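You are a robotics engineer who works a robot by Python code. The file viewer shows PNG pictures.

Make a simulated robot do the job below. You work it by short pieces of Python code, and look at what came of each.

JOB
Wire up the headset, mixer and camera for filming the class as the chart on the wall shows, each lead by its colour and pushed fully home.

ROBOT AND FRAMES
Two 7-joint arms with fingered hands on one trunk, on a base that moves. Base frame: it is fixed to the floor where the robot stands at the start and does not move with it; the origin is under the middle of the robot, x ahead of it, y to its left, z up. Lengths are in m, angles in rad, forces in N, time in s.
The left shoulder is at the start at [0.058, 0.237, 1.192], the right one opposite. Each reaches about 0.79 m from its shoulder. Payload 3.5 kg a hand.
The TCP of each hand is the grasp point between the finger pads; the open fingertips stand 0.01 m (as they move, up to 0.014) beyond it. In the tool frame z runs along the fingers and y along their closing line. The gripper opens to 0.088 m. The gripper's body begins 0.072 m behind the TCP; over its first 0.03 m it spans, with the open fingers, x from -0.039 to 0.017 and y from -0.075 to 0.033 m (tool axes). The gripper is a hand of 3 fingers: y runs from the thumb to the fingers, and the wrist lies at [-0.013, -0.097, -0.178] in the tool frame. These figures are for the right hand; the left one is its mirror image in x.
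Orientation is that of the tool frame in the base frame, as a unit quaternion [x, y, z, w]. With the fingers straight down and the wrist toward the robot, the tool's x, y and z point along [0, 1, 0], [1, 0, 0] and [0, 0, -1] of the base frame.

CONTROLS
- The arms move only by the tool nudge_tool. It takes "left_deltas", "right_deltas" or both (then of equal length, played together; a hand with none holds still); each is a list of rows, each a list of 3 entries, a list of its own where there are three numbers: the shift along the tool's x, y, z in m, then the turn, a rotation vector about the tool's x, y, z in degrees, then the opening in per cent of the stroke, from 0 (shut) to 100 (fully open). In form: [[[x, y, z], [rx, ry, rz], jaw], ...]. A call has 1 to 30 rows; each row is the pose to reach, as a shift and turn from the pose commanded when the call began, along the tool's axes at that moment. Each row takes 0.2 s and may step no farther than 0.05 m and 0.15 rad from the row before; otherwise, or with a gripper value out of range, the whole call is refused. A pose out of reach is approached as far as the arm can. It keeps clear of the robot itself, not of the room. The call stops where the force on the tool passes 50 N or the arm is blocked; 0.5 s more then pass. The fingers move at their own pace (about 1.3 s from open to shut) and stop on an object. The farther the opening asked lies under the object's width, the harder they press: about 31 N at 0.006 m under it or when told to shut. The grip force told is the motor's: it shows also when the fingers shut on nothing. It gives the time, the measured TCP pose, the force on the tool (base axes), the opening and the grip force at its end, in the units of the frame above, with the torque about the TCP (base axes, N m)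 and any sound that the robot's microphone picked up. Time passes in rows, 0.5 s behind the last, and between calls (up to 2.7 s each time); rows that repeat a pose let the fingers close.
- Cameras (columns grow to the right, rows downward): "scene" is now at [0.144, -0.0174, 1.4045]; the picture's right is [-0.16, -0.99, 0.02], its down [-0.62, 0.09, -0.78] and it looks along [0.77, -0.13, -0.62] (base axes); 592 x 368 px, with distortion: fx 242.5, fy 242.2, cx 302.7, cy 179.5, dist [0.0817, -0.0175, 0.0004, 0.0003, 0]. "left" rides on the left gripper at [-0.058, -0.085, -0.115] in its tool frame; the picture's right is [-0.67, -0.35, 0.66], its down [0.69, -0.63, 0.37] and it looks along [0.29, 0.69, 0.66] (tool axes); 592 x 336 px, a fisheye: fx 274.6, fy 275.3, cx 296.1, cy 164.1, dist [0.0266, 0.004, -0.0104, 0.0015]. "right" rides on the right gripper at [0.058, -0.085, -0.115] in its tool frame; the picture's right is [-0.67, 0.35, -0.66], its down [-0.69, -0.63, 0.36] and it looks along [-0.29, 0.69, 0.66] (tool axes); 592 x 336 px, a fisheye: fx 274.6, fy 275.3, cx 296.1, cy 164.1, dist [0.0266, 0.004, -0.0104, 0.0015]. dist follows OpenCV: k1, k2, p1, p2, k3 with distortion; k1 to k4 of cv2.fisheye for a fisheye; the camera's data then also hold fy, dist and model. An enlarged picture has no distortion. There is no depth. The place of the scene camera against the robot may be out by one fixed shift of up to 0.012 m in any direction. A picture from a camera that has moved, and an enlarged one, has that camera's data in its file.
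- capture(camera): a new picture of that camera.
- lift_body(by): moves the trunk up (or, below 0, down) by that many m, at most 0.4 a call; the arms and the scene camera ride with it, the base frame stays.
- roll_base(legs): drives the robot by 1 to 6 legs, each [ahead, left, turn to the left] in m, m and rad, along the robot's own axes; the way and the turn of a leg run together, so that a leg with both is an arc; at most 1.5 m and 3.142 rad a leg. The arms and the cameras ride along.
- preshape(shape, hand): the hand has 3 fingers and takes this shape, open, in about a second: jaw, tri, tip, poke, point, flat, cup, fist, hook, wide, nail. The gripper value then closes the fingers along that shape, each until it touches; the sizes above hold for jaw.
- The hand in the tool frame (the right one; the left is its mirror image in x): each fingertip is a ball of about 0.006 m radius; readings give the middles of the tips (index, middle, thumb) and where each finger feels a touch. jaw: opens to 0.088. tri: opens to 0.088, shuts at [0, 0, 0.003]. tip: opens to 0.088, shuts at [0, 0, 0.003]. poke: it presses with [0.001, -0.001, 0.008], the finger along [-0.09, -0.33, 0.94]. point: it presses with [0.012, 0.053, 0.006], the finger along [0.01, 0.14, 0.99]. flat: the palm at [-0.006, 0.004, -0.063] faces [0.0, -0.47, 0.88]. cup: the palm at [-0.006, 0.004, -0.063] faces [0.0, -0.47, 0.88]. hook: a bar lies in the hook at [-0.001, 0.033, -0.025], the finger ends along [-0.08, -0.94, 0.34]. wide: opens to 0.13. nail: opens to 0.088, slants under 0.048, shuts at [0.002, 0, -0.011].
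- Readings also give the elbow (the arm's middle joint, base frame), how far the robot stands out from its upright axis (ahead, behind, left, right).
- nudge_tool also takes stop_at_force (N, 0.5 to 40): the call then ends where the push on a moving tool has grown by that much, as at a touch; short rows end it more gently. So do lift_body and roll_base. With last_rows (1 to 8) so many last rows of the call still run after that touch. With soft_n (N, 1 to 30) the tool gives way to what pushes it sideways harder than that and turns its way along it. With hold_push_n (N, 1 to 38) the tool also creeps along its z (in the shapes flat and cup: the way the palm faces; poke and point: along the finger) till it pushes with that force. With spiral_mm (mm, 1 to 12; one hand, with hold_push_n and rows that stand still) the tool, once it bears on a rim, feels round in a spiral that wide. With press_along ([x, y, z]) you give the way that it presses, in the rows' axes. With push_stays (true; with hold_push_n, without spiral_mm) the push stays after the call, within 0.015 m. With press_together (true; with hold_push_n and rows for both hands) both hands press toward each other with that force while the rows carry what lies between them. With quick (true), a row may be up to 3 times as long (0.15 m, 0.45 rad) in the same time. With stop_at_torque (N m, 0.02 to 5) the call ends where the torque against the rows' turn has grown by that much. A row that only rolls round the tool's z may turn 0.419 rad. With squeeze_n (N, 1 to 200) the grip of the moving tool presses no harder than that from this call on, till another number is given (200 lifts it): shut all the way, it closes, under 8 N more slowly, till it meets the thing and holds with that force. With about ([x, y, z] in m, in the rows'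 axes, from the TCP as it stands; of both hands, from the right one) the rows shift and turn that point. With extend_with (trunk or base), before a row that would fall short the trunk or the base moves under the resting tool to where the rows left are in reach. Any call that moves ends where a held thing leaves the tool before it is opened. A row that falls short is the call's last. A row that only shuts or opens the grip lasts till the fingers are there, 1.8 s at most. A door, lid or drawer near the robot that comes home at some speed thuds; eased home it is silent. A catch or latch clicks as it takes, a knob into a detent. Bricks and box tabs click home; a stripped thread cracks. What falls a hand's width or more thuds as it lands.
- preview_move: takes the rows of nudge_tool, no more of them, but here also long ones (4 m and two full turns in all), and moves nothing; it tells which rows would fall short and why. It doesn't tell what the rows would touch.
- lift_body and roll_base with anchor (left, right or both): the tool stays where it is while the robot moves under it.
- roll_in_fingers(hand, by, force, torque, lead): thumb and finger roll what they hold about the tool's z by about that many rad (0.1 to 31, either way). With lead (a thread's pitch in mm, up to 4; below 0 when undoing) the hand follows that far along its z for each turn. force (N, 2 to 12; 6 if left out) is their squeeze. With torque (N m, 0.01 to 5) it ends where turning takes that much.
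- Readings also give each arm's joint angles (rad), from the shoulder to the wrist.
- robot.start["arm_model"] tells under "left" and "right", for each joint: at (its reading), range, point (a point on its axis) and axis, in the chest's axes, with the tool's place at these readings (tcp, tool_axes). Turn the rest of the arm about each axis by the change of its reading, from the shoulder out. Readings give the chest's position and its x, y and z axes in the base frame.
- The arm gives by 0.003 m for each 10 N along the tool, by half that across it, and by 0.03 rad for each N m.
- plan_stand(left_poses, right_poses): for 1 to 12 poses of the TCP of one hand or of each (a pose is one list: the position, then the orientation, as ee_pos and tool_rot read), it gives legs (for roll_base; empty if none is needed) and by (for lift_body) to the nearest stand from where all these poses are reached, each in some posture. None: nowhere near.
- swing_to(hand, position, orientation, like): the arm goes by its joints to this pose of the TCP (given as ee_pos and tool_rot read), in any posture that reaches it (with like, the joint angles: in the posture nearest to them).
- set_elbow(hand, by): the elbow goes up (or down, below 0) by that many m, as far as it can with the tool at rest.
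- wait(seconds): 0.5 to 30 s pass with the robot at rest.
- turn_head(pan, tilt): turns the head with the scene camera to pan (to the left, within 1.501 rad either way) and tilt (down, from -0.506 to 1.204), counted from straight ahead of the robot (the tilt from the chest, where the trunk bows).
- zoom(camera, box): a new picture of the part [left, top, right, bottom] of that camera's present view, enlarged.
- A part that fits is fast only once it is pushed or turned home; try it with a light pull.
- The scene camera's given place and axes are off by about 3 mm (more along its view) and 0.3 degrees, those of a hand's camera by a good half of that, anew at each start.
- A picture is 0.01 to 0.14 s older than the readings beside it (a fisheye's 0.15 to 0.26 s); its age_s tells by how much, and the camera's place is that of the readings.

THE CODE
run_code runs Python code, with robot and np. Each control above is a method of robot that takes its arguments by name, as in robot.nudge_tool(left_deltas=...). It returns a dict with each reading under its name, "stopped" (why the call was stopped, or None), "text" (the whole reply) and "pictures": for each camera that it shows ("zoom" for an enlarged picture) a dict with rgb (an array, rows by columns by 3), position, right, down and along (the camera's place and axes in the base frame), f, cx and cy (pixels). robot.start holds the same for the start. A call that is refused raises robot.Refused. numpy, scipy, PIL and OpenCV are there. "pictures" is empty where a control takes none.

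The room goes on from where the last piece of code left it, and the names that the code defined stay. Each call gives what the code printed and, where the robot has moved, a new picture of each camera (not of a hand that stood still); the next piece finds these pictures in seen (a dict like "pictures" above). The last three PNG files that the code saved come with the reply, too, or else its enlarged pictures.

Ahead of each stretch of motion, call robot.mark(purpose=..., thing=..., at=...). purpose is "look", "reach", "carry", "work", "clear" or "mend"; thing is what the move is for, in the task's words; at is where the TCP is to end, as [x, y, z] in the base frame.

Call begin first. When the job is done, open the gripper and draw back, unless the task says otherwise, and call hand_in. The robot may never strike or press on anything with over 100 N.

Request:
begin()

```text
The code runs in /workdir/runs/start0.
time_s: 0.0
left_ee_pos: [0.5264, 0.1932, 1.0944]
left_tool_rot: [0.708, 0.707, 0.0, -0.002]
left_force: [0.5, -0.1, -0.4]
left_torque: [0.0, -0.02, 0.0]
left_finger_gap: 0.0876
left_grasp_force: 0.0
left_shape: jaw
left_fingertips: [[-0.0044, 0.0485, 0.0024], [0.0088, 0.0502, 0.0024], [-0.0004, -0.0497, 0.0009]]
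left_joint angles: [1.084, -0.246, 0.475, 1.955, 0.791, -2.824, 0.913]
left_elbow: [0.2894, 0.1311, 1.0283]
right_ee_pos: [0.4976, -0.289, 1.1731]
right_tool_rot: [0.707, 0.707, 0.001, -0.001]
right_force: [0.2, -0.7, -0.5]
right_torque: [0.01, 0.03, 0.03]
right_finger_gap: 0.0874
right_grasp_force: 0.0
right_shape: jaw
right_fingertips: [[0.0052, 0.049, 0.0022], [-0.0084, 0.0501, 0.0035], [0.0001, -0.0499, 0.0012]]
right_joint angles: [1.129, 1.26, -0.38, 1.953, 1.951, -2.093, 1.499]
right_elbow: [0.238, -0.4828, 1.1955]
trunk travel left (down, up): [-0.262, 0.193]
robot x, y, heading: [0.0003, -0.0016, -0.001]
stands out: [0.59, 0.23, 0.317, 0.56]
chest position: [0.0035, -0.0012, 1.193]
chest axes: [[0.9948, 0.0001, -0.1023], [0.0, 1.0, 0.0012], [0.1023, -0.0011, 0.9948]]
head pan, tilt: [-0.161, 0.572]
at 0 s; pictures: scene, right, left
```

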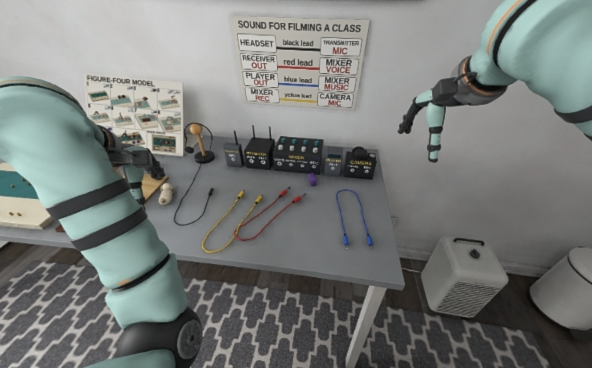

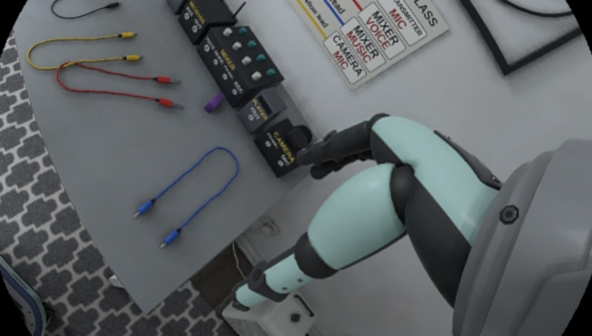

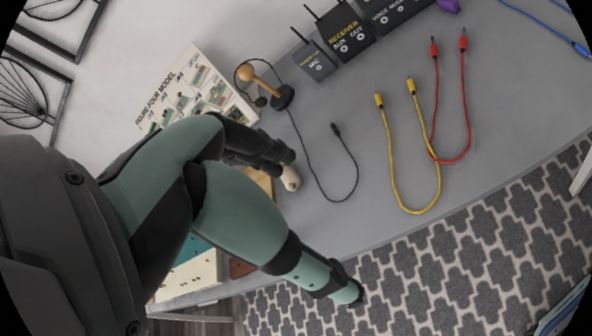

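```python
import numpy as np, cv2, json
from PIL import Image
print(robot.start.keys())
for k,v in robot.start['pictures'].items():
    print(k,{a:(b if a!='rgb' else b.shape) for a,b in v.items()})
print(robot.start['arm_model'])
def save(p,name,s=1):
    im=Image.fromarray(p['rgb'] if isinstance(p,dict) else p)
    if s!=1: im=im.resize((int(im.width*s),int(im.height*s)),Image.LANCZOS)
    im.save(name)
z1=robot.zoom(camera='scene',box=[220,5,380,120])
z2=robot.zoom(camera='scene',box=[215,120,305,185])
z3=robot.zoom(camera='scene',box=[290,125,385,190])
for z in (z1,z2,z3):
    print(z['text']); print({a:(b if a!='rgb' else b.shape) for a,b in z['pictures']['zoom'].items()})
```

```text
dict_keys(['stopped', 'text', 'time_s', 'left_ee_pos', 'left_tool_rot', 'left_force', 'left_torque', 'left_finger_gap', 'left_grasp_force', 'left_shape', 'left_fingertips', 'left_joint angles', 'left_elbow', 'right_ee_pos', 'right_tool_rot', 'right_force', 'right_torque', 'right_finger_gap', 'right_grasp_force', 'right_shape', 'right_fingertips', 'right_joint angles', 'right_elbow', 'trunk travel left (down, up)', 'robot x, y, heading', 'stands out', 'chest position', 'chest axes', 'head pan, tilt', 'pictures', 'arm_model'])
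scene {'position': array([ 0.144 , -0.0174,  1.4045]), 'right': array([-0.1587, -0.9872,  0.0152]), 'down': array([-0.6185,  0.0874, -0.7809]), 'along': array([ 0.7696, -0.1333, -0.6245]), 'f': 242.5, 'cx': 302.7, 'cy': 179.5, 'fy': 242.2, 'dist': array([ 0.0817, -0.0175,  0.0004,  0.0003,  0.    ]), 'model': 'radial', 'age_s': 0.022, 'rgb': (368, 592, 3)}
right {'position': array([ 0.4099, -0.2301,  1.2893]), 'right': array([ 0.349 , -0.6699,  0.6552]), 'down': array([-0.6303, -0.6853, -0.3648]), 'along': array([ 0.6935, -0.2856, -0.6614]), 'f': 274.6, 'cx': 296.1, 'cy': 164.1, 'fy': 275.3, 'dist': array([ 0.0266,  0.004 , -0.0104,  0.0015]), 'model': 'fisheye', 'age_s': 0.213, 'rgb': (336, 592, 3)}
left {'position': array([0.4404, 0.1349, 1.2079]), 'right': array([-0.3493, -0.6693, -0.6558]), 'down': array([-0.6293,  0.686 , -0.365 ]), 'along': array([ 0.6942,  0.2852, -0.6609]), 'f': 274.6, 'cx': 296.1, 'cy': 164.1, 'fy': 275.3, 'dist': array([ 0.0266,  0.004 , -0.0104,  0.0015]), 'model': 'fisheye', 'age_s': 0.183, 'rgb': (336, 592, 3)}
{'left': {'at': [1.08315, -0.24574, 0.47421, 1.95477, 0.79011, -2.82307, 0.91228], 'range': [[-1.15192, 2.96706], [-0.40143, 2.56563], [-2.56563, 2.56563], [0.03491, 2.51327], [-2.86234, 2.86234], [-2.86234, 2.86234], [-3.00197, 3.00197]], 'point': [[0.0369, 0.1744, -0.005], [0.0545, 0.2386, 0.0051], [0.1229, 0.2045, -0.0431], [0.3004, 0.1298, -0.1335], [0.3544, 0.1493, -0.0567], [0.4118, 0.2082, 0.1194], [0.4492, 0.2082, 0.0792]], 'axis': [[0.0008, -0.9557, -0.2944], [0.466, -0.2602, 0.8457], [-0.7567, 0.3782, 0.5333], [-0.1951, -0.9092, 0.3679], [-0.2951, -0.3033, -0.9061], [-0.8419, -0.5302, -0.1004], [-0.6817, 0.0005, 0.7317]], 'slides': [False, False, False, False, False, False, False], 'tcp': [0.5266, 0.1954, -0.0473], 'tool_axes':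 [[-0.0003, 1.0, -0.001], [0.9946, 0.0004, 0.1041], [0.1041, -0.001, -0.9946]]}, 'right': {'at': [1.1301, 1.26013, -0.38118, 1.95233, 1.95163, -2.09282, 1.49889], 'range': [[-1.15192, 2.96706], [-0.40143, 2.56563], [-2.56563, 2.56563], [0.03491, 2.51327], [-2.86234, 2.86234], [-2.86234, 2.86234], [-3.00197, 3.00197]], 'point': [[0.0369, -0.1717, -0.0046], [0.0549, -0.2357, 0.0064], [0.1017, -0.3129, 0.0074], [0.2303, -0.4812, 0.0275], [0.2907, -0.4354, 0.0864], [0.374, -0.2988, 0.1968], [0.4115, -0.2988, 0.1565]], 'axis': [[-0.001, -0.955, 0.2966], [-0.424, -0.2682, -0.865], [0.5185, -0.855, 0.011], [-0.5315, -0.3122, 0.7875], [0.4287, 0.7027, 0.5679], [0.9728, -0.062, 0.2232], [0.6819, -0.0009, -0.7314]], 'slides': [False, False, False, False, False, False, False], 'tcp': [0.4889, -0.2863, 0.03], 'tool_axes': [[0.0001, 1.0, -0.0012], [0.9945, 0.0, 0.1045], [0.1045, -0.0012, -0.9945]]}}
3.39 times; it has an f, cx and cy of its own
{'position': array([ 0.144 , -0.0174,  1.4045]), 'right': array([-0.1587, -0.9872,  0.0152]), 'down': array([-0.6185,  0.0874, -0.7809]), 'along': array([ 0.7696, -0.1333, -0.6245]), 'f': 822.8, 'cx': 304.9, 'cy': 572.8, 'age_s': 0.022, 'rgb': (373, 592, 3)}
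5.76 times; it has an f, cx and cy of its own
{'position': array([ 0.144 , -0.0174,  1.4045]), 'right': array([-0.1587, -0.9872,  0.0152]), 'down': array([-0.6185,  0.0874, -0.7809]), 'along': array([ 0.7696, -0.1333, -0.6245]), 'f': 1396.0, 'cx': 539.3, 'cy': 341.3, 'age_s': 0.022, 'rgb': (373, 592, 3)}
5.76 times; it has an f, cx and cy of its own
{'position': array([ 0.144 , -0.0174,  1.4045]), 'right': array([-0.1587, -0.9872,  0.0152]), 'down': array([-0.6185,  0.0874, -0.7809]), 'along': array([ 0.7696, -0.1333, -0.6245]), 'f': 1396.0, 'cx': 98.0, 'cy': 312.6, 'age_s': 0.022, 'rgb': (373, 592, 3)}
at 0 s; pictures: 002_zoom.png, 003_zoom.png, 004_zoom.png
```

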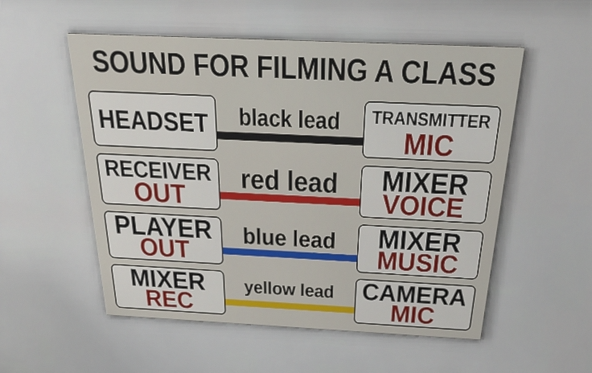

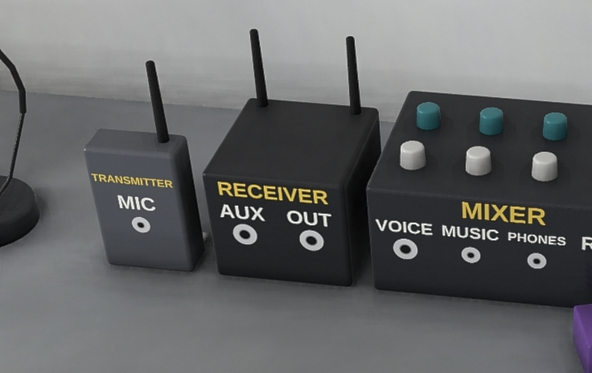

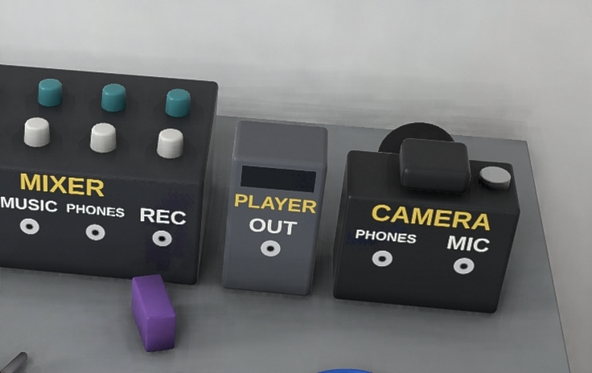

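```python
Z={}
Z['a']=z2['pictures']['zoom'];Z['b']=z3['pictures']['zoom']
Z['c']=robot.zoom(camera='scene',box=[145,110,245,235])['pictures']['zoom']
Z['d']=robot.zoom(camera='scene',box=[190,170,325,260])['pictures']['zoom']
Z['e']=robot.zoom(camera='scene',box=[300,170,410,260])['pictures']['zoom']
for k in 'cde': print({a:(b if a!='rgb' else b.shape) for a,b in Z[k].items()})
```

```text
{'position': array([ 0.144 , -0.0174,  1.4045]), 'right': array([-0.1587, -0.9872,  0.0152]), 'down': array([-0.6185,  0.0874, -0.7809]), 'along': array([ 0.7696, -0.1333, -0.6245]), 'f': 730.0, 'cx': 612.4, 'cy': 207.2, 'age_s': 0.022, 'rgb': (373, 592, 3)}
{'position': array([ 0.144 , -0.0174,  1.4045]), 'right': array([-0.1587, -0.9872,  0.0152]), 'down': array([-0.6185,  0.0874, -0.7809]), 'along': array([ 0.7696, -0.1333, -0.6245]), 'f': 1013.3, 'cx': 481.2, 'cy': 39.5, 'age_s': 0.022, 'rgb': (373, 592, 3)}
{'position': array([ 0.144 , -0.0174,  1.4045]), 'right': array([-0.1587, -0.9872,  0.0152]), 'down': array([-0.6185,  0.0874, -0.7809]), 'along': array([ 0.7696, -0.1333, -0.6245]), 'f': 1012.4, 'cx': 80.9, 'cy': 39.5, 'age_s': 0.022, 'rgb': (373, 592, 3)}
at 0 s; pictures: 005_zoom.png, 006_zoom.png, 007_zoom.png
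```

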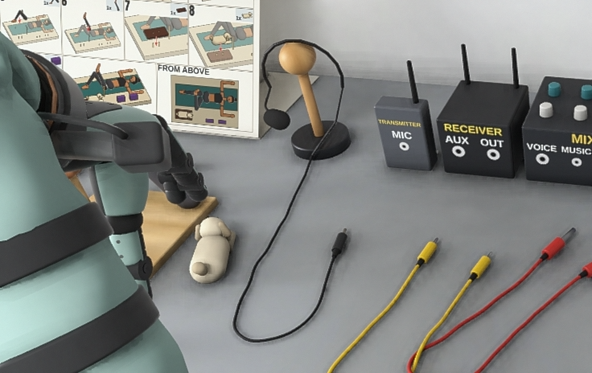

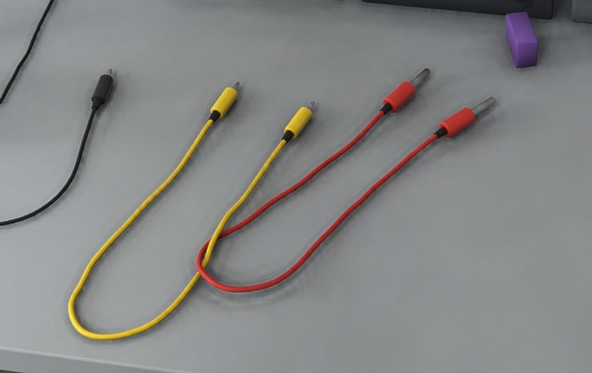

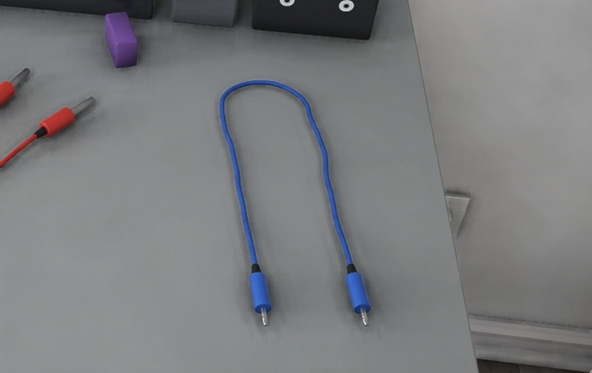

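```python
Z['f']=robot.zoom(camera='scene',box=[215,205,275,250])['pictures']['zoom']
Z['g']=robot.zoom(camera='left',box=[290,0,480,120])['pictures']['zoom']
Z['h']=robot.zoom(camera='right',box=[150,0,330,190])['pictures']['zoom']
for k in 'fgh': print({a:(b if a!='rgb' else b.shape) for a,b in Z[k].items()})
```

```text
{'position': array([ 0.144 , -0.0174,  1.4045]), 'right': array([-0.1587, -0.9872,  0.0152]), 'down': array([-0.6185,  0.0874, -0.7809]), 'along': array([ 0.7696, -0.1333, -0.6245]), 'f': 2021.3, 'cx': 772.2, 'cy': -210.8, 'age_s': 0.022, 'rgb': (373, 592, 3)}
{'position': array([0.4404, 0.1349, 1.2079]), 'right': array([-0.3493, -0.6693, -0.6558]), 'down': array([-0.6293,  0.686 , -0.365 ]), 'along': array([ 0.6942,  0.2852, -0.6609]), 'f': 637.2, 'cx': 15.7, 'cy': 603.6, 'age_s': 0.183, 'rgb': (592, 592, 3)}
{'position': array([ 0.4099, -0.2301,  1.2893]), 'right': array([ 0.349 , -0.6699,  0.6552]), 'down': array([-0.6303, -0.6853, -0.3648]), 'along': array([ 0.6935, -0.2856, -0.6614]), 'f': 695.4, 'cx': 479.4, 'cy': 519.8, 'age_s': 0.213, 'rgb': (592, 592, 3)}
at 0 s; pictures: 008_zoom.png, 009_zoom.png, 010_zoom.png
```

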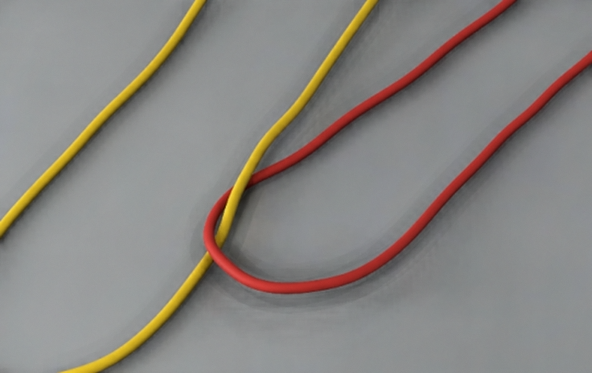

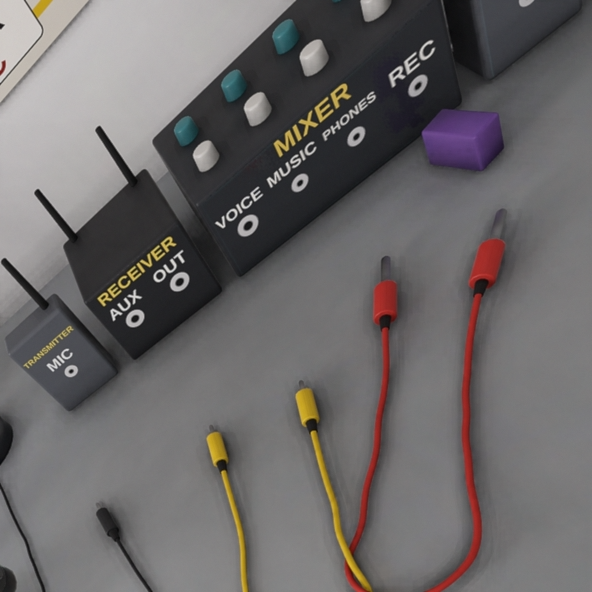

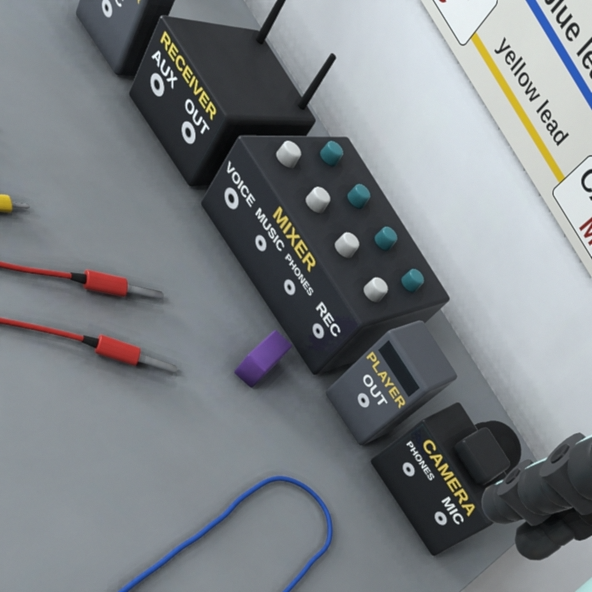

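```python
from scipy.spatial.transform import Rotation as Rot
def ray(p,u,v):
    f=p['f'];fy=p.get('fy',f)
    x=(u-p['cx'])/f;y=(v-p['cy'])/fy
    if 'model' in p and p.get('dist') is not None:
        K=np.array([[f,0,p['cx']],[0,fy,p['cy']],[0,0,1.]])
        pt=np.array([[[u,v]]],float)
        if p['model']=='fisheye': x,y=cv2.fisheye.undistortPoints(pt,K,np.array(p['dist'],float))[0,0]
        else: x,y=cv2.undistortPoints(pt,K,np.array(p['dist'],float))[0,0]
    d=p['right']*x+p['down']*y+p['along']
    return np.array(p['position'],float),d/np.linalg.norm(d)
def proj(p,X):
    d=np.array(X,float)-p['position'];c=np.array([d@p['right'],d@p['down'],d@p['along']])
    f=p['f'];fy=p.get('fy',f)
    if 'model' in p and p.get('dist') is not None:
        K=np.array([[f,0,p['cx']],[0,fy,p['cy']],[0,0,1.]])
        if p['model']=='fisheye': return cv2.fisheye.projectPoints(c.reshape(1,1,3),np.zeros(3),np.zeros(3),K,np.array(p['dist'],float))[0].ravel()
        return cv2.projectPoints(c.reshape(1,1,3),np.zeros(3),np.zeros(3),K,np.array(p['dist'],float))[0].ravel()
    return np.array([p['cx']+f*c[0]/c[2],p['cy']+fy*c[1]/c[2]])
def tri(rays):
    A=np.zeros((3,3));b=np.zeros(3)
    for o,d in rays:
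        M=np.eye(3)-np.outer(d,d);A+=M;b+=M@o
    X=np.linalg.solve(A,b)
    return X,[round(1000*np.linalg.norm(np.cross(X-o,d)),1) for o,d in rays]
def onz(p,u,v,z):
    o,d=ray(p,u,v);return o+d*(z-o[2])/d[2]
np.set_printoptions(precision=4,suppress=True,linewidth=150)
obs={
'txMIC':[('a',141,225),('g',71,371),('h',106,8)],
'rxAUX':[('a',245,234),('g',135,318),('h',157,84)],
'rxOUT':[('a',311,240),('g',179,281),('h',189,132)],
'VOICE':[('a',405,249),('g',248,225),('h',232,198)],
'MUSIC':[('a',470.5,255),('g',299.5,182.5),('h',261,243)],
'PHONES':[('a',536.5,261),('g',356.5,136.5),('h',289.5,287)],
'REC':[('b',161.5,238.5),('g',418,85.5),('h',318.5,331)],
'plOUT':[('b',270,248),('h',363.5,400)],
'camPH':[('b',382,258.5),('h',408.5,469)],
'camMIC':[('b',463.5,266),('h',441,518.5)],
'R1':[('d',399,96),('g',385,300),('h',106,283)],
'R2':[('d',458,122),('g',488,261),('h',118,350)],
'Y1':[('d',224,101),('g',217,448)],
'Y2':[('d',298,121),('g',307,405)],
'K':[('d',103,89),('g',108,521)],
}
P={}
for k,o in obs.items():
    P[k],r=tri([ray(Z[a],u,v) for a,u,v in o]);print(k,P[k],r)
```

```text
txMIC [0.9983 0.1206 0.8431] [np.float64(4.8), np.float64(0.3), np.float64(4.6)]
rxAUX [0.9771 0.0482 0.8433] [np.float64(4.5), np.float64(0.6), np.float64(3.9)]
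rxOUT [0.9648 0.0025 0.8426] [np.float64(4.3), np.float64(0.5), np.float64(3.9)]
VOICE [ 0.9456 -0.0616  0.842 ] [np.float64(4.2), np.float64(0.8), np.float64(3.5)]
MUSIC [ 0.9329 -0.1057  0.8414] [np.float64(4.2), np.float64(0.7), np.float64(3.6)]
PHONES [ 0.9192 -0.1497  0.8414] [np.float64(4.3), np.float64(1.1), np.float64(3.3)]
REC [ 0.9067 -0.1941  0.8409] [np.float64(4.1), np.float64(1.1), np.float64(3.2)]
plOUT [ 0.8772 -0.2635  0.8487] [np.float64(3.3), np.float64(3.3)]
camPH [ 0.8508 -0.333   0.853 ] [np.float64(2.6), np.float64(2.6)]
camMIC [ 0.8335 -0.3832  0.8548] [np.float64(2.4), np.float64(2.4)]
R1 [ 0.8027 -0.0619  0.8106] [np.float64(3.8), np.float64(0.3), np.float64(4.1)]
R2 [ 0.7632 -0.1076  0.8107] [np.float64(3.2), np.float64(0.5), np.float64(3.6)]
Y1 [0.8048 0.0881 0.8248] [np.float64(1.3), np.float64(1.3)]
Y2 [0.7754 0.0271 0.8211] [np.float64(1.1), np.float64(1.1)]
K [0.8226 0.1867 0.8356] [np.float64(0.9), np.float64(0.9)]
at 0 s; pictures: none, as the robot has not moved
```

```python
for k,o in obs.items():
    oo=[x for x in o if x[0] in 'gh']
    if len(oo)==2: print(k,tri([ray(Z[a],u,v) for a,u,v in oo]))
S0=robot.start['pictures']
def zoomat(cam,X,half=12,pic=None):
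    pic=pic or cur[cam]
    u,v=proj(pic,X)
    H,W=pic['rgb'].shape[:2]
    b=[max(0,u-half),max(0,v-half),min(W,u+half),min(H,v+half)]
    return robot.zoom(camera=cam,box=[int(round(x)) for x in b])['pictures']['zoom']
cur=dict(S0)
def mosaic(ims,name,cols=4,size=296):
    rows=(len(ims)+cols-1)//cols
    M=Image.new('RGB',(cols*size,rows*size))
    for i,im in enumerate(ims):
        im=Image.fromarray(im);s=size/max(im.size);im=im.resize((int(im.width*s),int(im.height*s)),Image.LANCZOS)
        M.paste(im,((i%cols)*size,(i//cols)*size))
    M.save(name)
socks=['txMIC','rxAUX','rxOUT','VOICE','MUSIC','PHONES','REC','plOUT','camPH','camMIC']
ZS={}
for cam in ['scene','left','right']:
    for k in socks:
        u,v=proj(cur[cam],P[k])
        if 3<u<589 and 3<v<333:
            ZS[cam,k]=zoomat(cam,P[k])
    mosaic([ZS[cam,k]['rgb'] for k in socks if (cam,k) in ZS],f'm_{cam}.png',cols=5,size=220)
print([(k,v['rgb'].shape,v['f']) for k,v in ZS.items()])
```

```text
txMIC (array([0.9976, 0.12  , 0.8408]), [np.float64(2.2), np.float64(2.2)])
rxAUX (array([0.9767, 0.0476, 0.8409]), [np.float64(1.6), np.float64(1.6)])
rxOUT (array([0.9645, 0.0018, 0.8402]), [np.float64(1.7), np.float64(1.7)])
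VOICE (array([ 0.9455, -0.0623,  0.8395]), [np.float64(1.3), np.float64(1.3)])
MUSIC (array([ 0.933 , -0.1063,  0.8388]), [np.float64(1.4), np.float64(1.4)])
PHONES (array([ 0.9194, -0.1503,  0.8386]), [np.float64(1.1), np.float64(1.1)])
REC (array([ 0.9069, -0.1949,  0.8381]), [np.float64(1.1), np.float64(1.1)])
R1 (array([ 0.803 , -0.0629,  0.8077]), [np.float64(2.1), np.float64(2.1)])
R2 (array([ 0.7634, -0.1084,  0.8079]), [np.float64(1.9), np.float64(1.9)])
[(('scene', 'txMIC'), (373, 592, 3), 3782.5), (('scene', 'rxAUX'), (373, 592, 3), 3770.1), (('scene', 'rxOUT'), (373, 592, 3), 3770.1), (('scene', 'VOICE'), (373, 592, 3), 3770.1), (('scene', 'MUSIC'), (373, 592, 3), 3770.1), (('scene', 'PHONES'), (373, 592, 3), 3770.1), (('scene', 'REC'), (373, 592, 3), 3770.1), (('scene', 'plOUT'), (373, 592, 3), 3770.1), (('scene', 'camPH'), (373, 592, 3), 3782.5), (('scene', 'camMIC'), (373, 592, 3), 3782.5), (('left', 'txMIC'), (592, 592, 3), 2208.5), (('left', 'rxAUX'), (592, 592, 3), 2208.5), (('left', 'rxOUT'), (592, 592, 3), 2208.5), (('left', 'VOICE'), (592, 592, 3), 2208.5), (('left', 'MUSIC'), (592, 592, 3), 2208.5), (('right', 'rxAUX'), (592, 592, 3), 2208.5), (('right', 'rxOUT'), (592, 592, 3), 2208.5), (('right', 'VOICE'), (592, 592, 3), 2208.5), (('right', 'MUSIC'), (592, 592, 3), 2208.5), (('right', 'PHONES'), (592, 592, 3), 2208.5), (('right', 'REC'), (592, 592, 3), 2208.5), (('right', 'plOUT'), (592, 592, 3), 2208.5), (('right', 'camPH'), (592, 592, 3), 2208.5), (('right', 'camMIC'), (592, 592, 3), 2208.5)]
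at 0 s; pictures: m_scene.png, m_left.png, m_right.png
```

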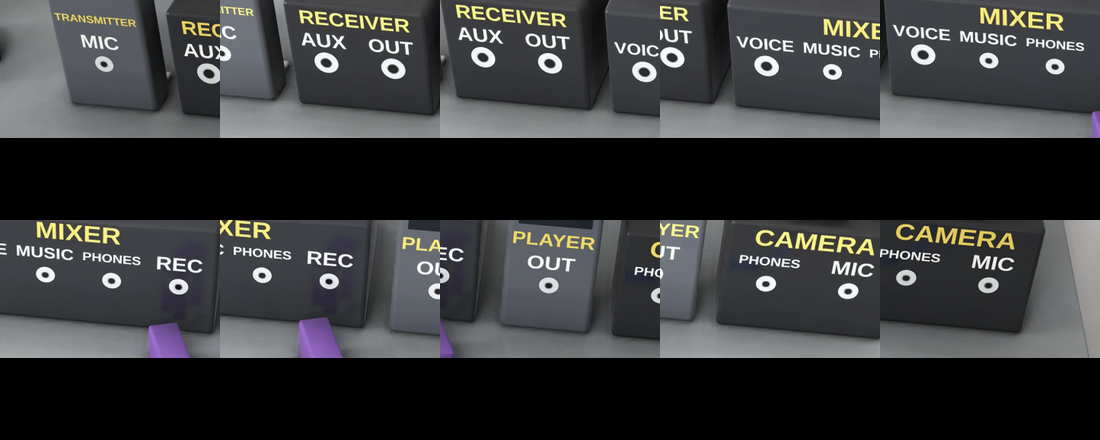

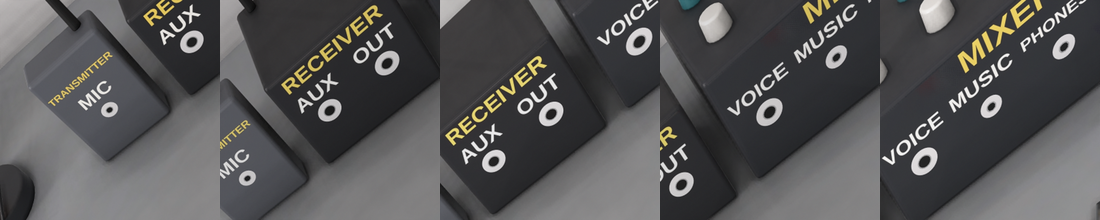

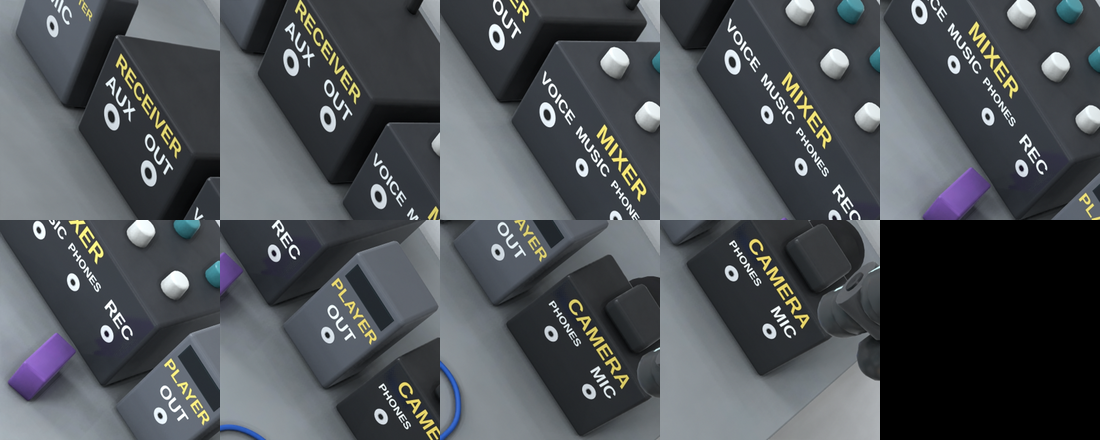

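```python
from scipy.optimize import least_squares
def rings(p,thr=None):
    g=cv2.cvtColor(p['rgb'],cv2.COLOR_RGB2GRAY).astype(np.float32)
    mn=p['rgb'].min(2).astype(np.float32)
    out=[]
    thr=thr or 0.5*(np.percentile(mn,99.7)+np.percentile(mn,35))
    m=(cv2.GaussianBlur(mn,(0,0),0.8)>thr).astype(np.uint8)
    cs,h=cv2.findContours(m,cv2.RETR_CCOMP,cv2.CHAIN_APPROX_NONE)
    if h is None: return out
    for c,hh in zip(cs,h[0]):
        if hh[3]==-1 and hh[2]!=-1 and len(c)>20:
            e=cv2.fitEllipse(c);A=cv2.contourArea(c);Ae=np.pi*e[1][0]*e[1][1]/4
            ci=cs[hh[2]]
            if abs(A/Ae-1)<0.04 and len(ci)>5:
                ei=cv2.fitEllipse(ci)
                ratio=cv2.contourArea(ci)/A
                if ratio<0.36: out.append((np.array(e[0]),e[1],np.array(ei[0]),ei[1],ratio))
    return out
OB=[]
for (cam,k),p in ZS.items():
    pr=proj(p,P[k]);rs=rings(p)
    if not rs: print(cam,k,'none');continue
    r=min(rs,key=lambda r:np.linalg.norm(r[0]-pr))
    d=np.linalg.norm(P[k]-p['position'])
    print(cam,k,pr.round(0),r[0].round(1),np.round(r[1],1),r[2].round(1),np.round(r[3],1),round(r[4],2))
    if np.linalg.norm(r[0]-pr)<35: OB.append((cam,k,p,r[0]))
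```

```text
scene txMIC [288. 191.] [280.  172.7] [36.5 50.8] [279.4 173.5] [16.8 22.4] 0.2
scene rxAUX [293. 184.] [286.1 168.9] [50.1 66.7] [285.4 169.8] [24.2 31.8] 0.23
scene rxOUT [301. 185.] [295.7 170.6] [51.1 66.3] [295.  171.3] [24.5 31.7] 0.23
scene VOICE [292. 193.] [286.5 177.8] [52.2 66.4] [286.3 178.6] [25.  31.6] 0.23
scene MUSIC [297. 179.] [292.7 163.1] [39.9 50.6] [292.1 164.2] [16.7 20.4] 0.17
scene PHONES [303. 180.] [299.9 163.4] [40.5 50.3] [299.8 164.5] [16.8 20.6] 0.17
scene REC [296. 181.] [293.3 165.1] [40.2 51. ] [293.1 166.2] [17.2 21.1] 0.18
scene plOUT [298. 186.] [292.2 176.2] [41.8 52.1] [291.9 177. ] [17.7 22. ] 0.18
scene camPH [291. 180.] [284.7 171.7] [41.4 53.1] [284.4 172.8] [16.5 21.2] 0.16
scene camMIC [297. 183.] [291.3 175.9] [40.9 53.6] [291.2 176.8] [17.7 22.7] 0.18
left txMIC [294. 296.] [294.3 294.5] [37.1 45.8] [294.3 295.4] [16.8 20.9] 0.2
left rxAUX [293. 295.] [294.9 296.3] [52.6 67.2] [294.9 297.4] [26.2 33.4] 0.25
left rxOUT [296. 304.] [298.7 306. ] [54.7 73.2] [298.8 307. ] [26.4 35.7] 0.23
left VOICE [293. 298.] [294. 301.] [57.3 83.5] [294.7 301.9] [27.7 40.2] 0.23
left MUSIC [297. 283.] [299.  285.5] [44.4 70.1] [299.4 286.7] [18.5 28.5] 0.17
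right rxAUX [306. 298.] [300.7 314.1] [37.6 72.9] [299.2 313.8] [19.5 35.5] 0.25
right rxOUT [297. 305.] [290.2 319.5] [38.5 70.7] [288.9 319.5] [19.2 34. ] 0.24
right VOICE [296. 296.] [288.9 308.4] [39.5 67.5] [287.8 308.7] [19.7 32.9] 0.24
right MUSIC [295. 297.] [288.  308.7] [30.1 50. ] [286.7 308.8] [13.2 20.8] 0.18
right PHONES [296. 303.] [290.1 313.4] [30.3 48. ] [289.1 314. ] [13.  20.4] 0.18
right REC [294. 297.] [287.6 305.8] [30.6 47.2] [286.5 306.3] [13.5 19.8] 0.18
right plOUT [293. 298.] [289.6 309.3] [31.8 46. ] [288.5 309.6] [13.7 19.7] 0.18
right camPH [301. 296.] [298.9 305.5] [30.8 44.1] [297.8 306.1] [13.6 19.2] 0.19
right camMIC [296. 292.] [293.9 298.9] [30.8 43.8] [293.  299.4] [13.6 18.7] 0.19
at 0 s; pictures: none, as the robot has not moved
```

```python
P['B1']=onz(Z['e'],261,291,0.808);P['B2']=onz(Z['e'],358,292,0.808)
for k,(u,v) in {'Y1':(224,101),'Y2':(298,121),'K':(103,89)}.items(): P[k]=onz(Z['d'],u,v,0.812)
plugs=['K','Y1','Y2','R1','R2','B1','B2']
ZP={}
for cam in ['scene','left','right']:
    for k in plugs:
        u,v=proj(cur[cam],P[k])
        if 3<u<589 and 0<v<333:
            ZP[cam,k]=zoomat(cam,P[k],half=12)
    ks=[k for k in plugs if (cam,k) in ZP];print(cam,ks)
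    mosaic([ZP[cam,k]['rgb'] for k in ks],f'm_{cam}.png',cols=4,size=296)
```

```text
scene ['K', 'Y1', 'Y2', 'R1', 'R2', 'B1', 'B2']
left ['K', 'Y1', 'Y2', 'R1', 'R2', 'B1']
right ['K', 'Y1', 'Y2', 'R1', 'R2', 'B1', 'B2']
at 0 s; pictures: m_scene.png, m_left.png, m_right.png
```

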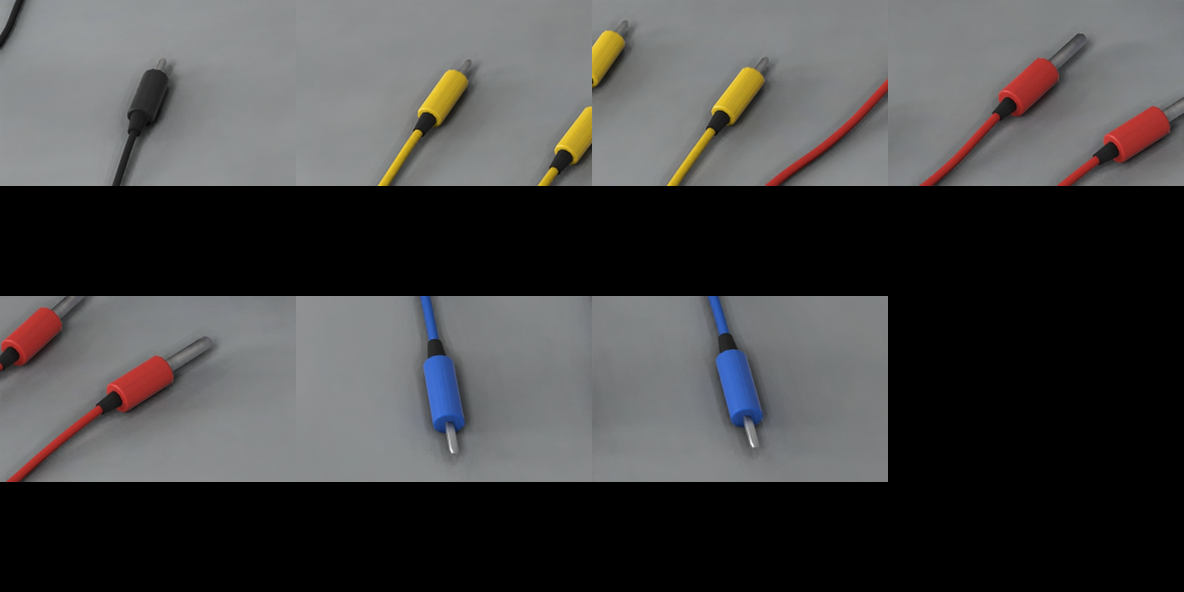

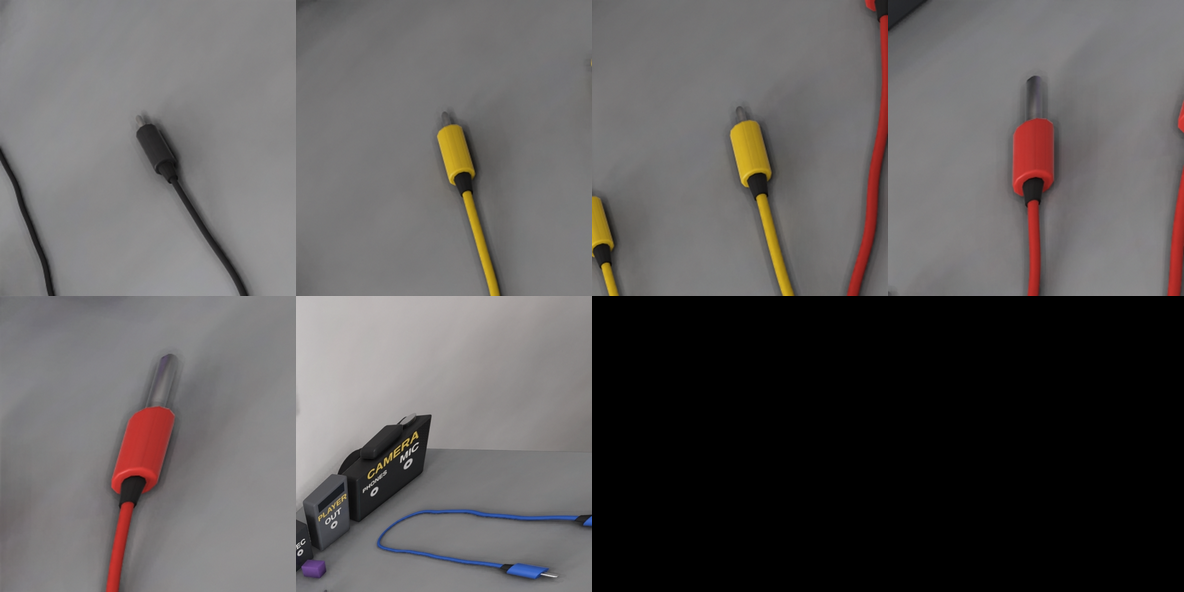

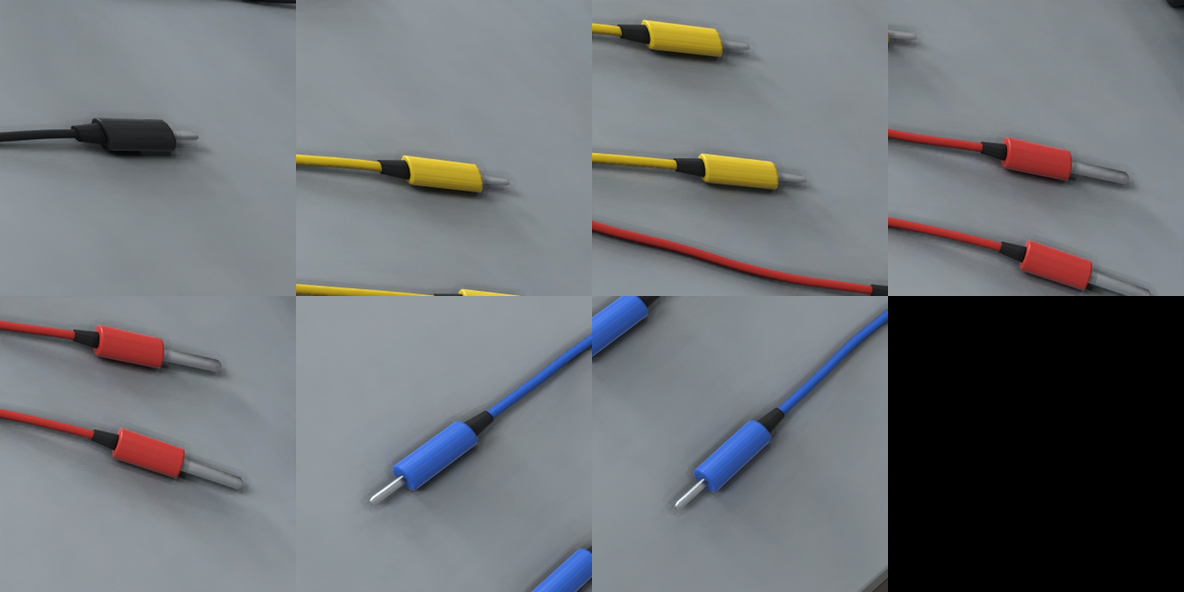

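```python
def cmask(rgb,col):
    r,g,b=[rgb[...,i].astype(np.float32) for i in range(3)]
    if col=='R': s=(r-np.maximum(g,b))/(r+10)
    if col=='Y': s=(np.minimum(r,g)-b)/(r+10)
    if col=='B': s=(b-r)/(b+10)
    if col=='K': return (cv2.GaussianBlur(r+g+b,(0,0),1)<3*68).astype(np.uint8)
    return (cv2.GaussianBlur(s,(0,0),1)>0.33).astype(np.uint8)
def bodyblob(p,col,near,k=25):
    m=cmask(p['rgb'],col)
    n,lab,st,cen=cv2.connectedComponentsWithStats(m)
    mo=cv2.morphologyEx(m,cv2.MORPH_OPEN,cv2.getStructuringElement(cv2.MORPH_ELLIPSE,(k,k)))
    n2,lab2,st2,cen2=cv2.connectedComponentsWithStats(mo)
    i=1+np.argmin(np.linalg.norm(cen2[1:]-near,axis=1))
    if col=='K': return (lab2==i).astype(np.uint8)
    j=np.bincount(lab[lab2==i]).argmax()
    return (lab==j).astype(np.uint8)
man={'scene':{'K':((162,60),(133,135)),'Y1':((172,61),(122,134)),'Y2':((173,59),(119,132)),'R1':((195,37),(108,116)),'R2':((210,45),(100,113)),'B1':((158,157),(138,44)),'B2':((163,150),(133,39))},
'left':{'K':((140,115),(174,181)),'Y1':((150,111),(170,192)),'Y2':((148,107),(169,195)),'R1':((146,77),(145,201)),'R2':((169,59),(128,208))},
'right':{'K':((197,136),(73,132)),'Y1':((212,182),(85,166)),'Y2':((213,181),(85,164)),'R1':((240,179),(94,148)),'R2':((242,188),(95,140)),'B1':((75,205),(194,119)),'B2':((84,210),(189,116))}}
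OB2=list(OB)
for cam in man:
    for k,(t,j) in man[cam].items():
        p=ZP[cam,k]
        OB2.append((cam,k+'t',p,np.array(t)*2.+0.5));OB2.append((cam,k+'j',p,np.array(j)*2.+0.5))
        if k!='K':
            m=bodyblob(p,k[0],np.array(t)+np.array(j));ys,xs=np.nonzero(m)
            OB2.append((cam,k,p,np.array([xs.mean(),ys.mean()])))
OB2+= [('left','PHONES',Z['g'],np.array([356.5,136.5])),('left','REC',Z['g'],np.array([418,85.5]))]
for k in ['plOUT','camPH','camMIC']:
    pass
pB=ZP['left','B1']
OB2+=[('left','plOUT',pB,np.array([(334-296)*2,(524.5-296)*2])),('left','camPH',pB,np.array([(374.5-296)*2,(491-296)*2])),('left','camMIC',pB,np.array([(408-296)*2,(464-296)*2])),('left','B1t',pB,np.array([(556-296)*2,(576-296)*2])),('left','B1j',pB,np.array([(502-296)*2,(566-296)*2]))]
names=sorted({o[1] for o in OB2})
cams=['scene','left','right']
def corr(p,c):
    # c: shift(3), rot(3) in camera axes
    A=np.array([p['right'],p['down'],p['along']]).T
    U,_,Vt=np.linalg.svd(A);A=U@Vt
    A2=A@Rot.from_rotvec(c[3:6]).as_matrix()
    q=dict(p);q['position']=np.array(p['position'])+A@c[:3];q['right'],q['down'],q['along']=A2.T
    return q
X0=np.array([tri([ray(p,*uv) for c,k,p,uv in OB2 if k==n])[0] for n in names])
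def res(x):
    C=x[:18].reshape(3,6);X=x[18:].reshape(-1,3);r=[]
    for cam,k,p,uv in OB2:
        q=corr(p,C[cams.index(cam)]);o,d=ray(q,*uv);v=X[names.index(k)]-o
        e=np.cross(v,d);s=0.0002 if (k in socks and p['f']>2000) else 0.0007
        r+=list(e/s)
    r+=list(C[0,:3]/0.007)+list(C[0,3:]/0.0045)
    for i in (1,2): r+=list(C[i,:3]/0.0017)+list(C[i,3:]/0.0026)
    return np.array(r)
sol=least_squares(res,np.r_[np.zeros(18),X0.ravel()],loss='soft_l1',x_scale=0.001)
C=sol.x[:18].reshape(3,6);print(C)
X=dict(zip(names,sol.x[18:].reshape(-1,3)))
r=res(sol.x)[:-18].reshape(-1,3)
for n in names: print(n,X[n],[round(np.linalg.norm(r[i]),1) for i,o in enumerate(OB2) if o[1]==n])
for k in plugs:
    d=X[k+'t']-X[k+'j'];print(k,np.linalg.norm(d).round(4),np.degrees(np.arctan2(d[1],d[0])).round(1))
```

```text
[[ 0.006   0.0063  0.0075  0.0011 -0.0036 -0.0008]
 [-0.0002  0.0008 -0.0014 -0.0004  0.0025 -0.0006]
 [ 0.0003 -0.0006  0.0011 -0.0006  0.001   0.0035]]
B1 [ 0.5703 -0.2281  0.8051] [np.float64(0.2), np.float64(0.2)]
B1j [ 0.595  -0.232   0.8046] [np.float64(1.0), np.float64(0.2), np.float64(0.8)]
B1t [ 0.5444 -0.2242  0.8044] [np.float64(0.3), np.float64(0.4), np.float64(0.4)]
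B2 [ 0.56   -0.2974  0.8052] [np.float64(0.2), np.float64(0.2)]
B2j [ 0.5845 -0.3015  0.8053] [np.float64(0.3), np.float64(0.3)]
B2t [ 0.5333 -0.2933  0.8062] [np.float64(0.1), np.float64(0.1)]
Kj [0.8258 0.1952 0.8048] [np.float64(0.3), np.float64(0.6), np.float64(0.8)]
Kt [0.877  0.1875 0.8054] [np.float64(1.3), np.float64(1.1), np.float64(0.6)]
MUSIC [ 0.9332 -0.1074  0.839 ] [np.float64(0.2), np.float64(0.2), np.float64(0.1)]
PHONES [ 0.9196 -0.1514  0.8393] [np.float64(0.1), np.float64(0.1), np.float64(0.7)]
R1 [ 0.8034 -0.0639  0.8072] [np.float64(0.3), np.float64(0.5), np.float64(0.4)]
R1j [ 0.786  -0.0473  0.806 ] [np.float64(0.6), np.float64(0.4), np.float64(0.3)]
R1t [ 0.8359 -0.093   0.8063] [np.float64(0.4), np.float64(0.4), np.float64(0.2)]
R2 [ 0.7638 -0.1092  0.8077] [np.float64(0.3), np.float64(0.3), np.float64(0.3)]
R2j [ 0.7519 -0.0895  0.805 ] [np.float64(0.5), np.float64(0.6), np.float64(0.3)]
R2t [ 0.7892 -0.1451  0.8063] [np.float64(0.7), np.float64(0.4), np.float64(0.3)]
REC [ 0.9062 -0.1955  0.8393] [np.float64(0.0), np.float64(0.2), np.float64(0.5)]
VOICE [ 0.9466 -0.0632  0.839 ] [np.float64(0.1), np.float64(0.1), np.float64(0.1)]
Y1 [0.8193 0.0858 0.8056] [np.float64(0.4), np.float64(0.5), np.float64(0.7)]
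Y1j [0.7977 0.0964 0.8043] [np.float64(1.1), np.float64(0.4), np.float64(0.5)]
Y1t [0.8427 0.0746 0.8058] [np.float64(1.1), np.float64(0.6), np.float64(0.4)]
Y2 [0.7849 0.0234 0.8057] [np.float64(0.5), np.float64(0.5), np.float64(0.7)]
Y2j [0.7643 0.0356 0.8044] [np.float64(0.7), np.float64(0.3), np.float64(0.7)]
Y2t [0.8085 0.0102 0.8042] [np.float64(1.1), np.float64(0.4), np.float64(0.7)]
camMIC [ 0.8469 -0.3898  0.8397] [np.float64(0.3), np.float64(0.2), np.float64(1.0)]
camPH [ 0.8624 -0.338   0.84  ] [np.float64(0.2), np.float64(0.1), np.float64(0.4)]
plOUT [ 0.8846 -0.2664  0.8394] [np.float64(0.2), np.float64(0.1), np.float64(0.3)]
rxAUX [0.9801 0.0468 0.8389] [np.float64(0.4), np.float64(0.4), np.float64(0.2)]
rxOUT [0.9661 0.0008 0.839 ] [np.float64(0.2), np.float64(0.2), np.float64(0.2)]
txMIC [1.0031 0.1196 0.8384] [np.float64(0.1), np.float64(0.1)]
K 0.0518 -8.6
Y1 0.0501 -25.9
Y2 0.051 -30.0
R1 0.0676 -42.5
R2 0.067 -56.1
B1 0.0513 171.3
B2 0.0519 170.9
at 0 s; pictures: none, as the robot has not moved
```

```python
CC={c:C[i] for i,c in enumerate(cams)}
def zoomc(cam,box):
    return corr(robot.zoom(camera=cam,box=box)['pictures']['zoom'],CC[cam])
zr=zoomc('scene',[385,45,515,170])
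zt=zoomc('scene',[150,200,420,368])
zl=zoomc('scene',[90,120,180,220])
```

```text
at 0 s; pictures: 055_zoom.png, 056_zoom.png, 057_zoom.png
```

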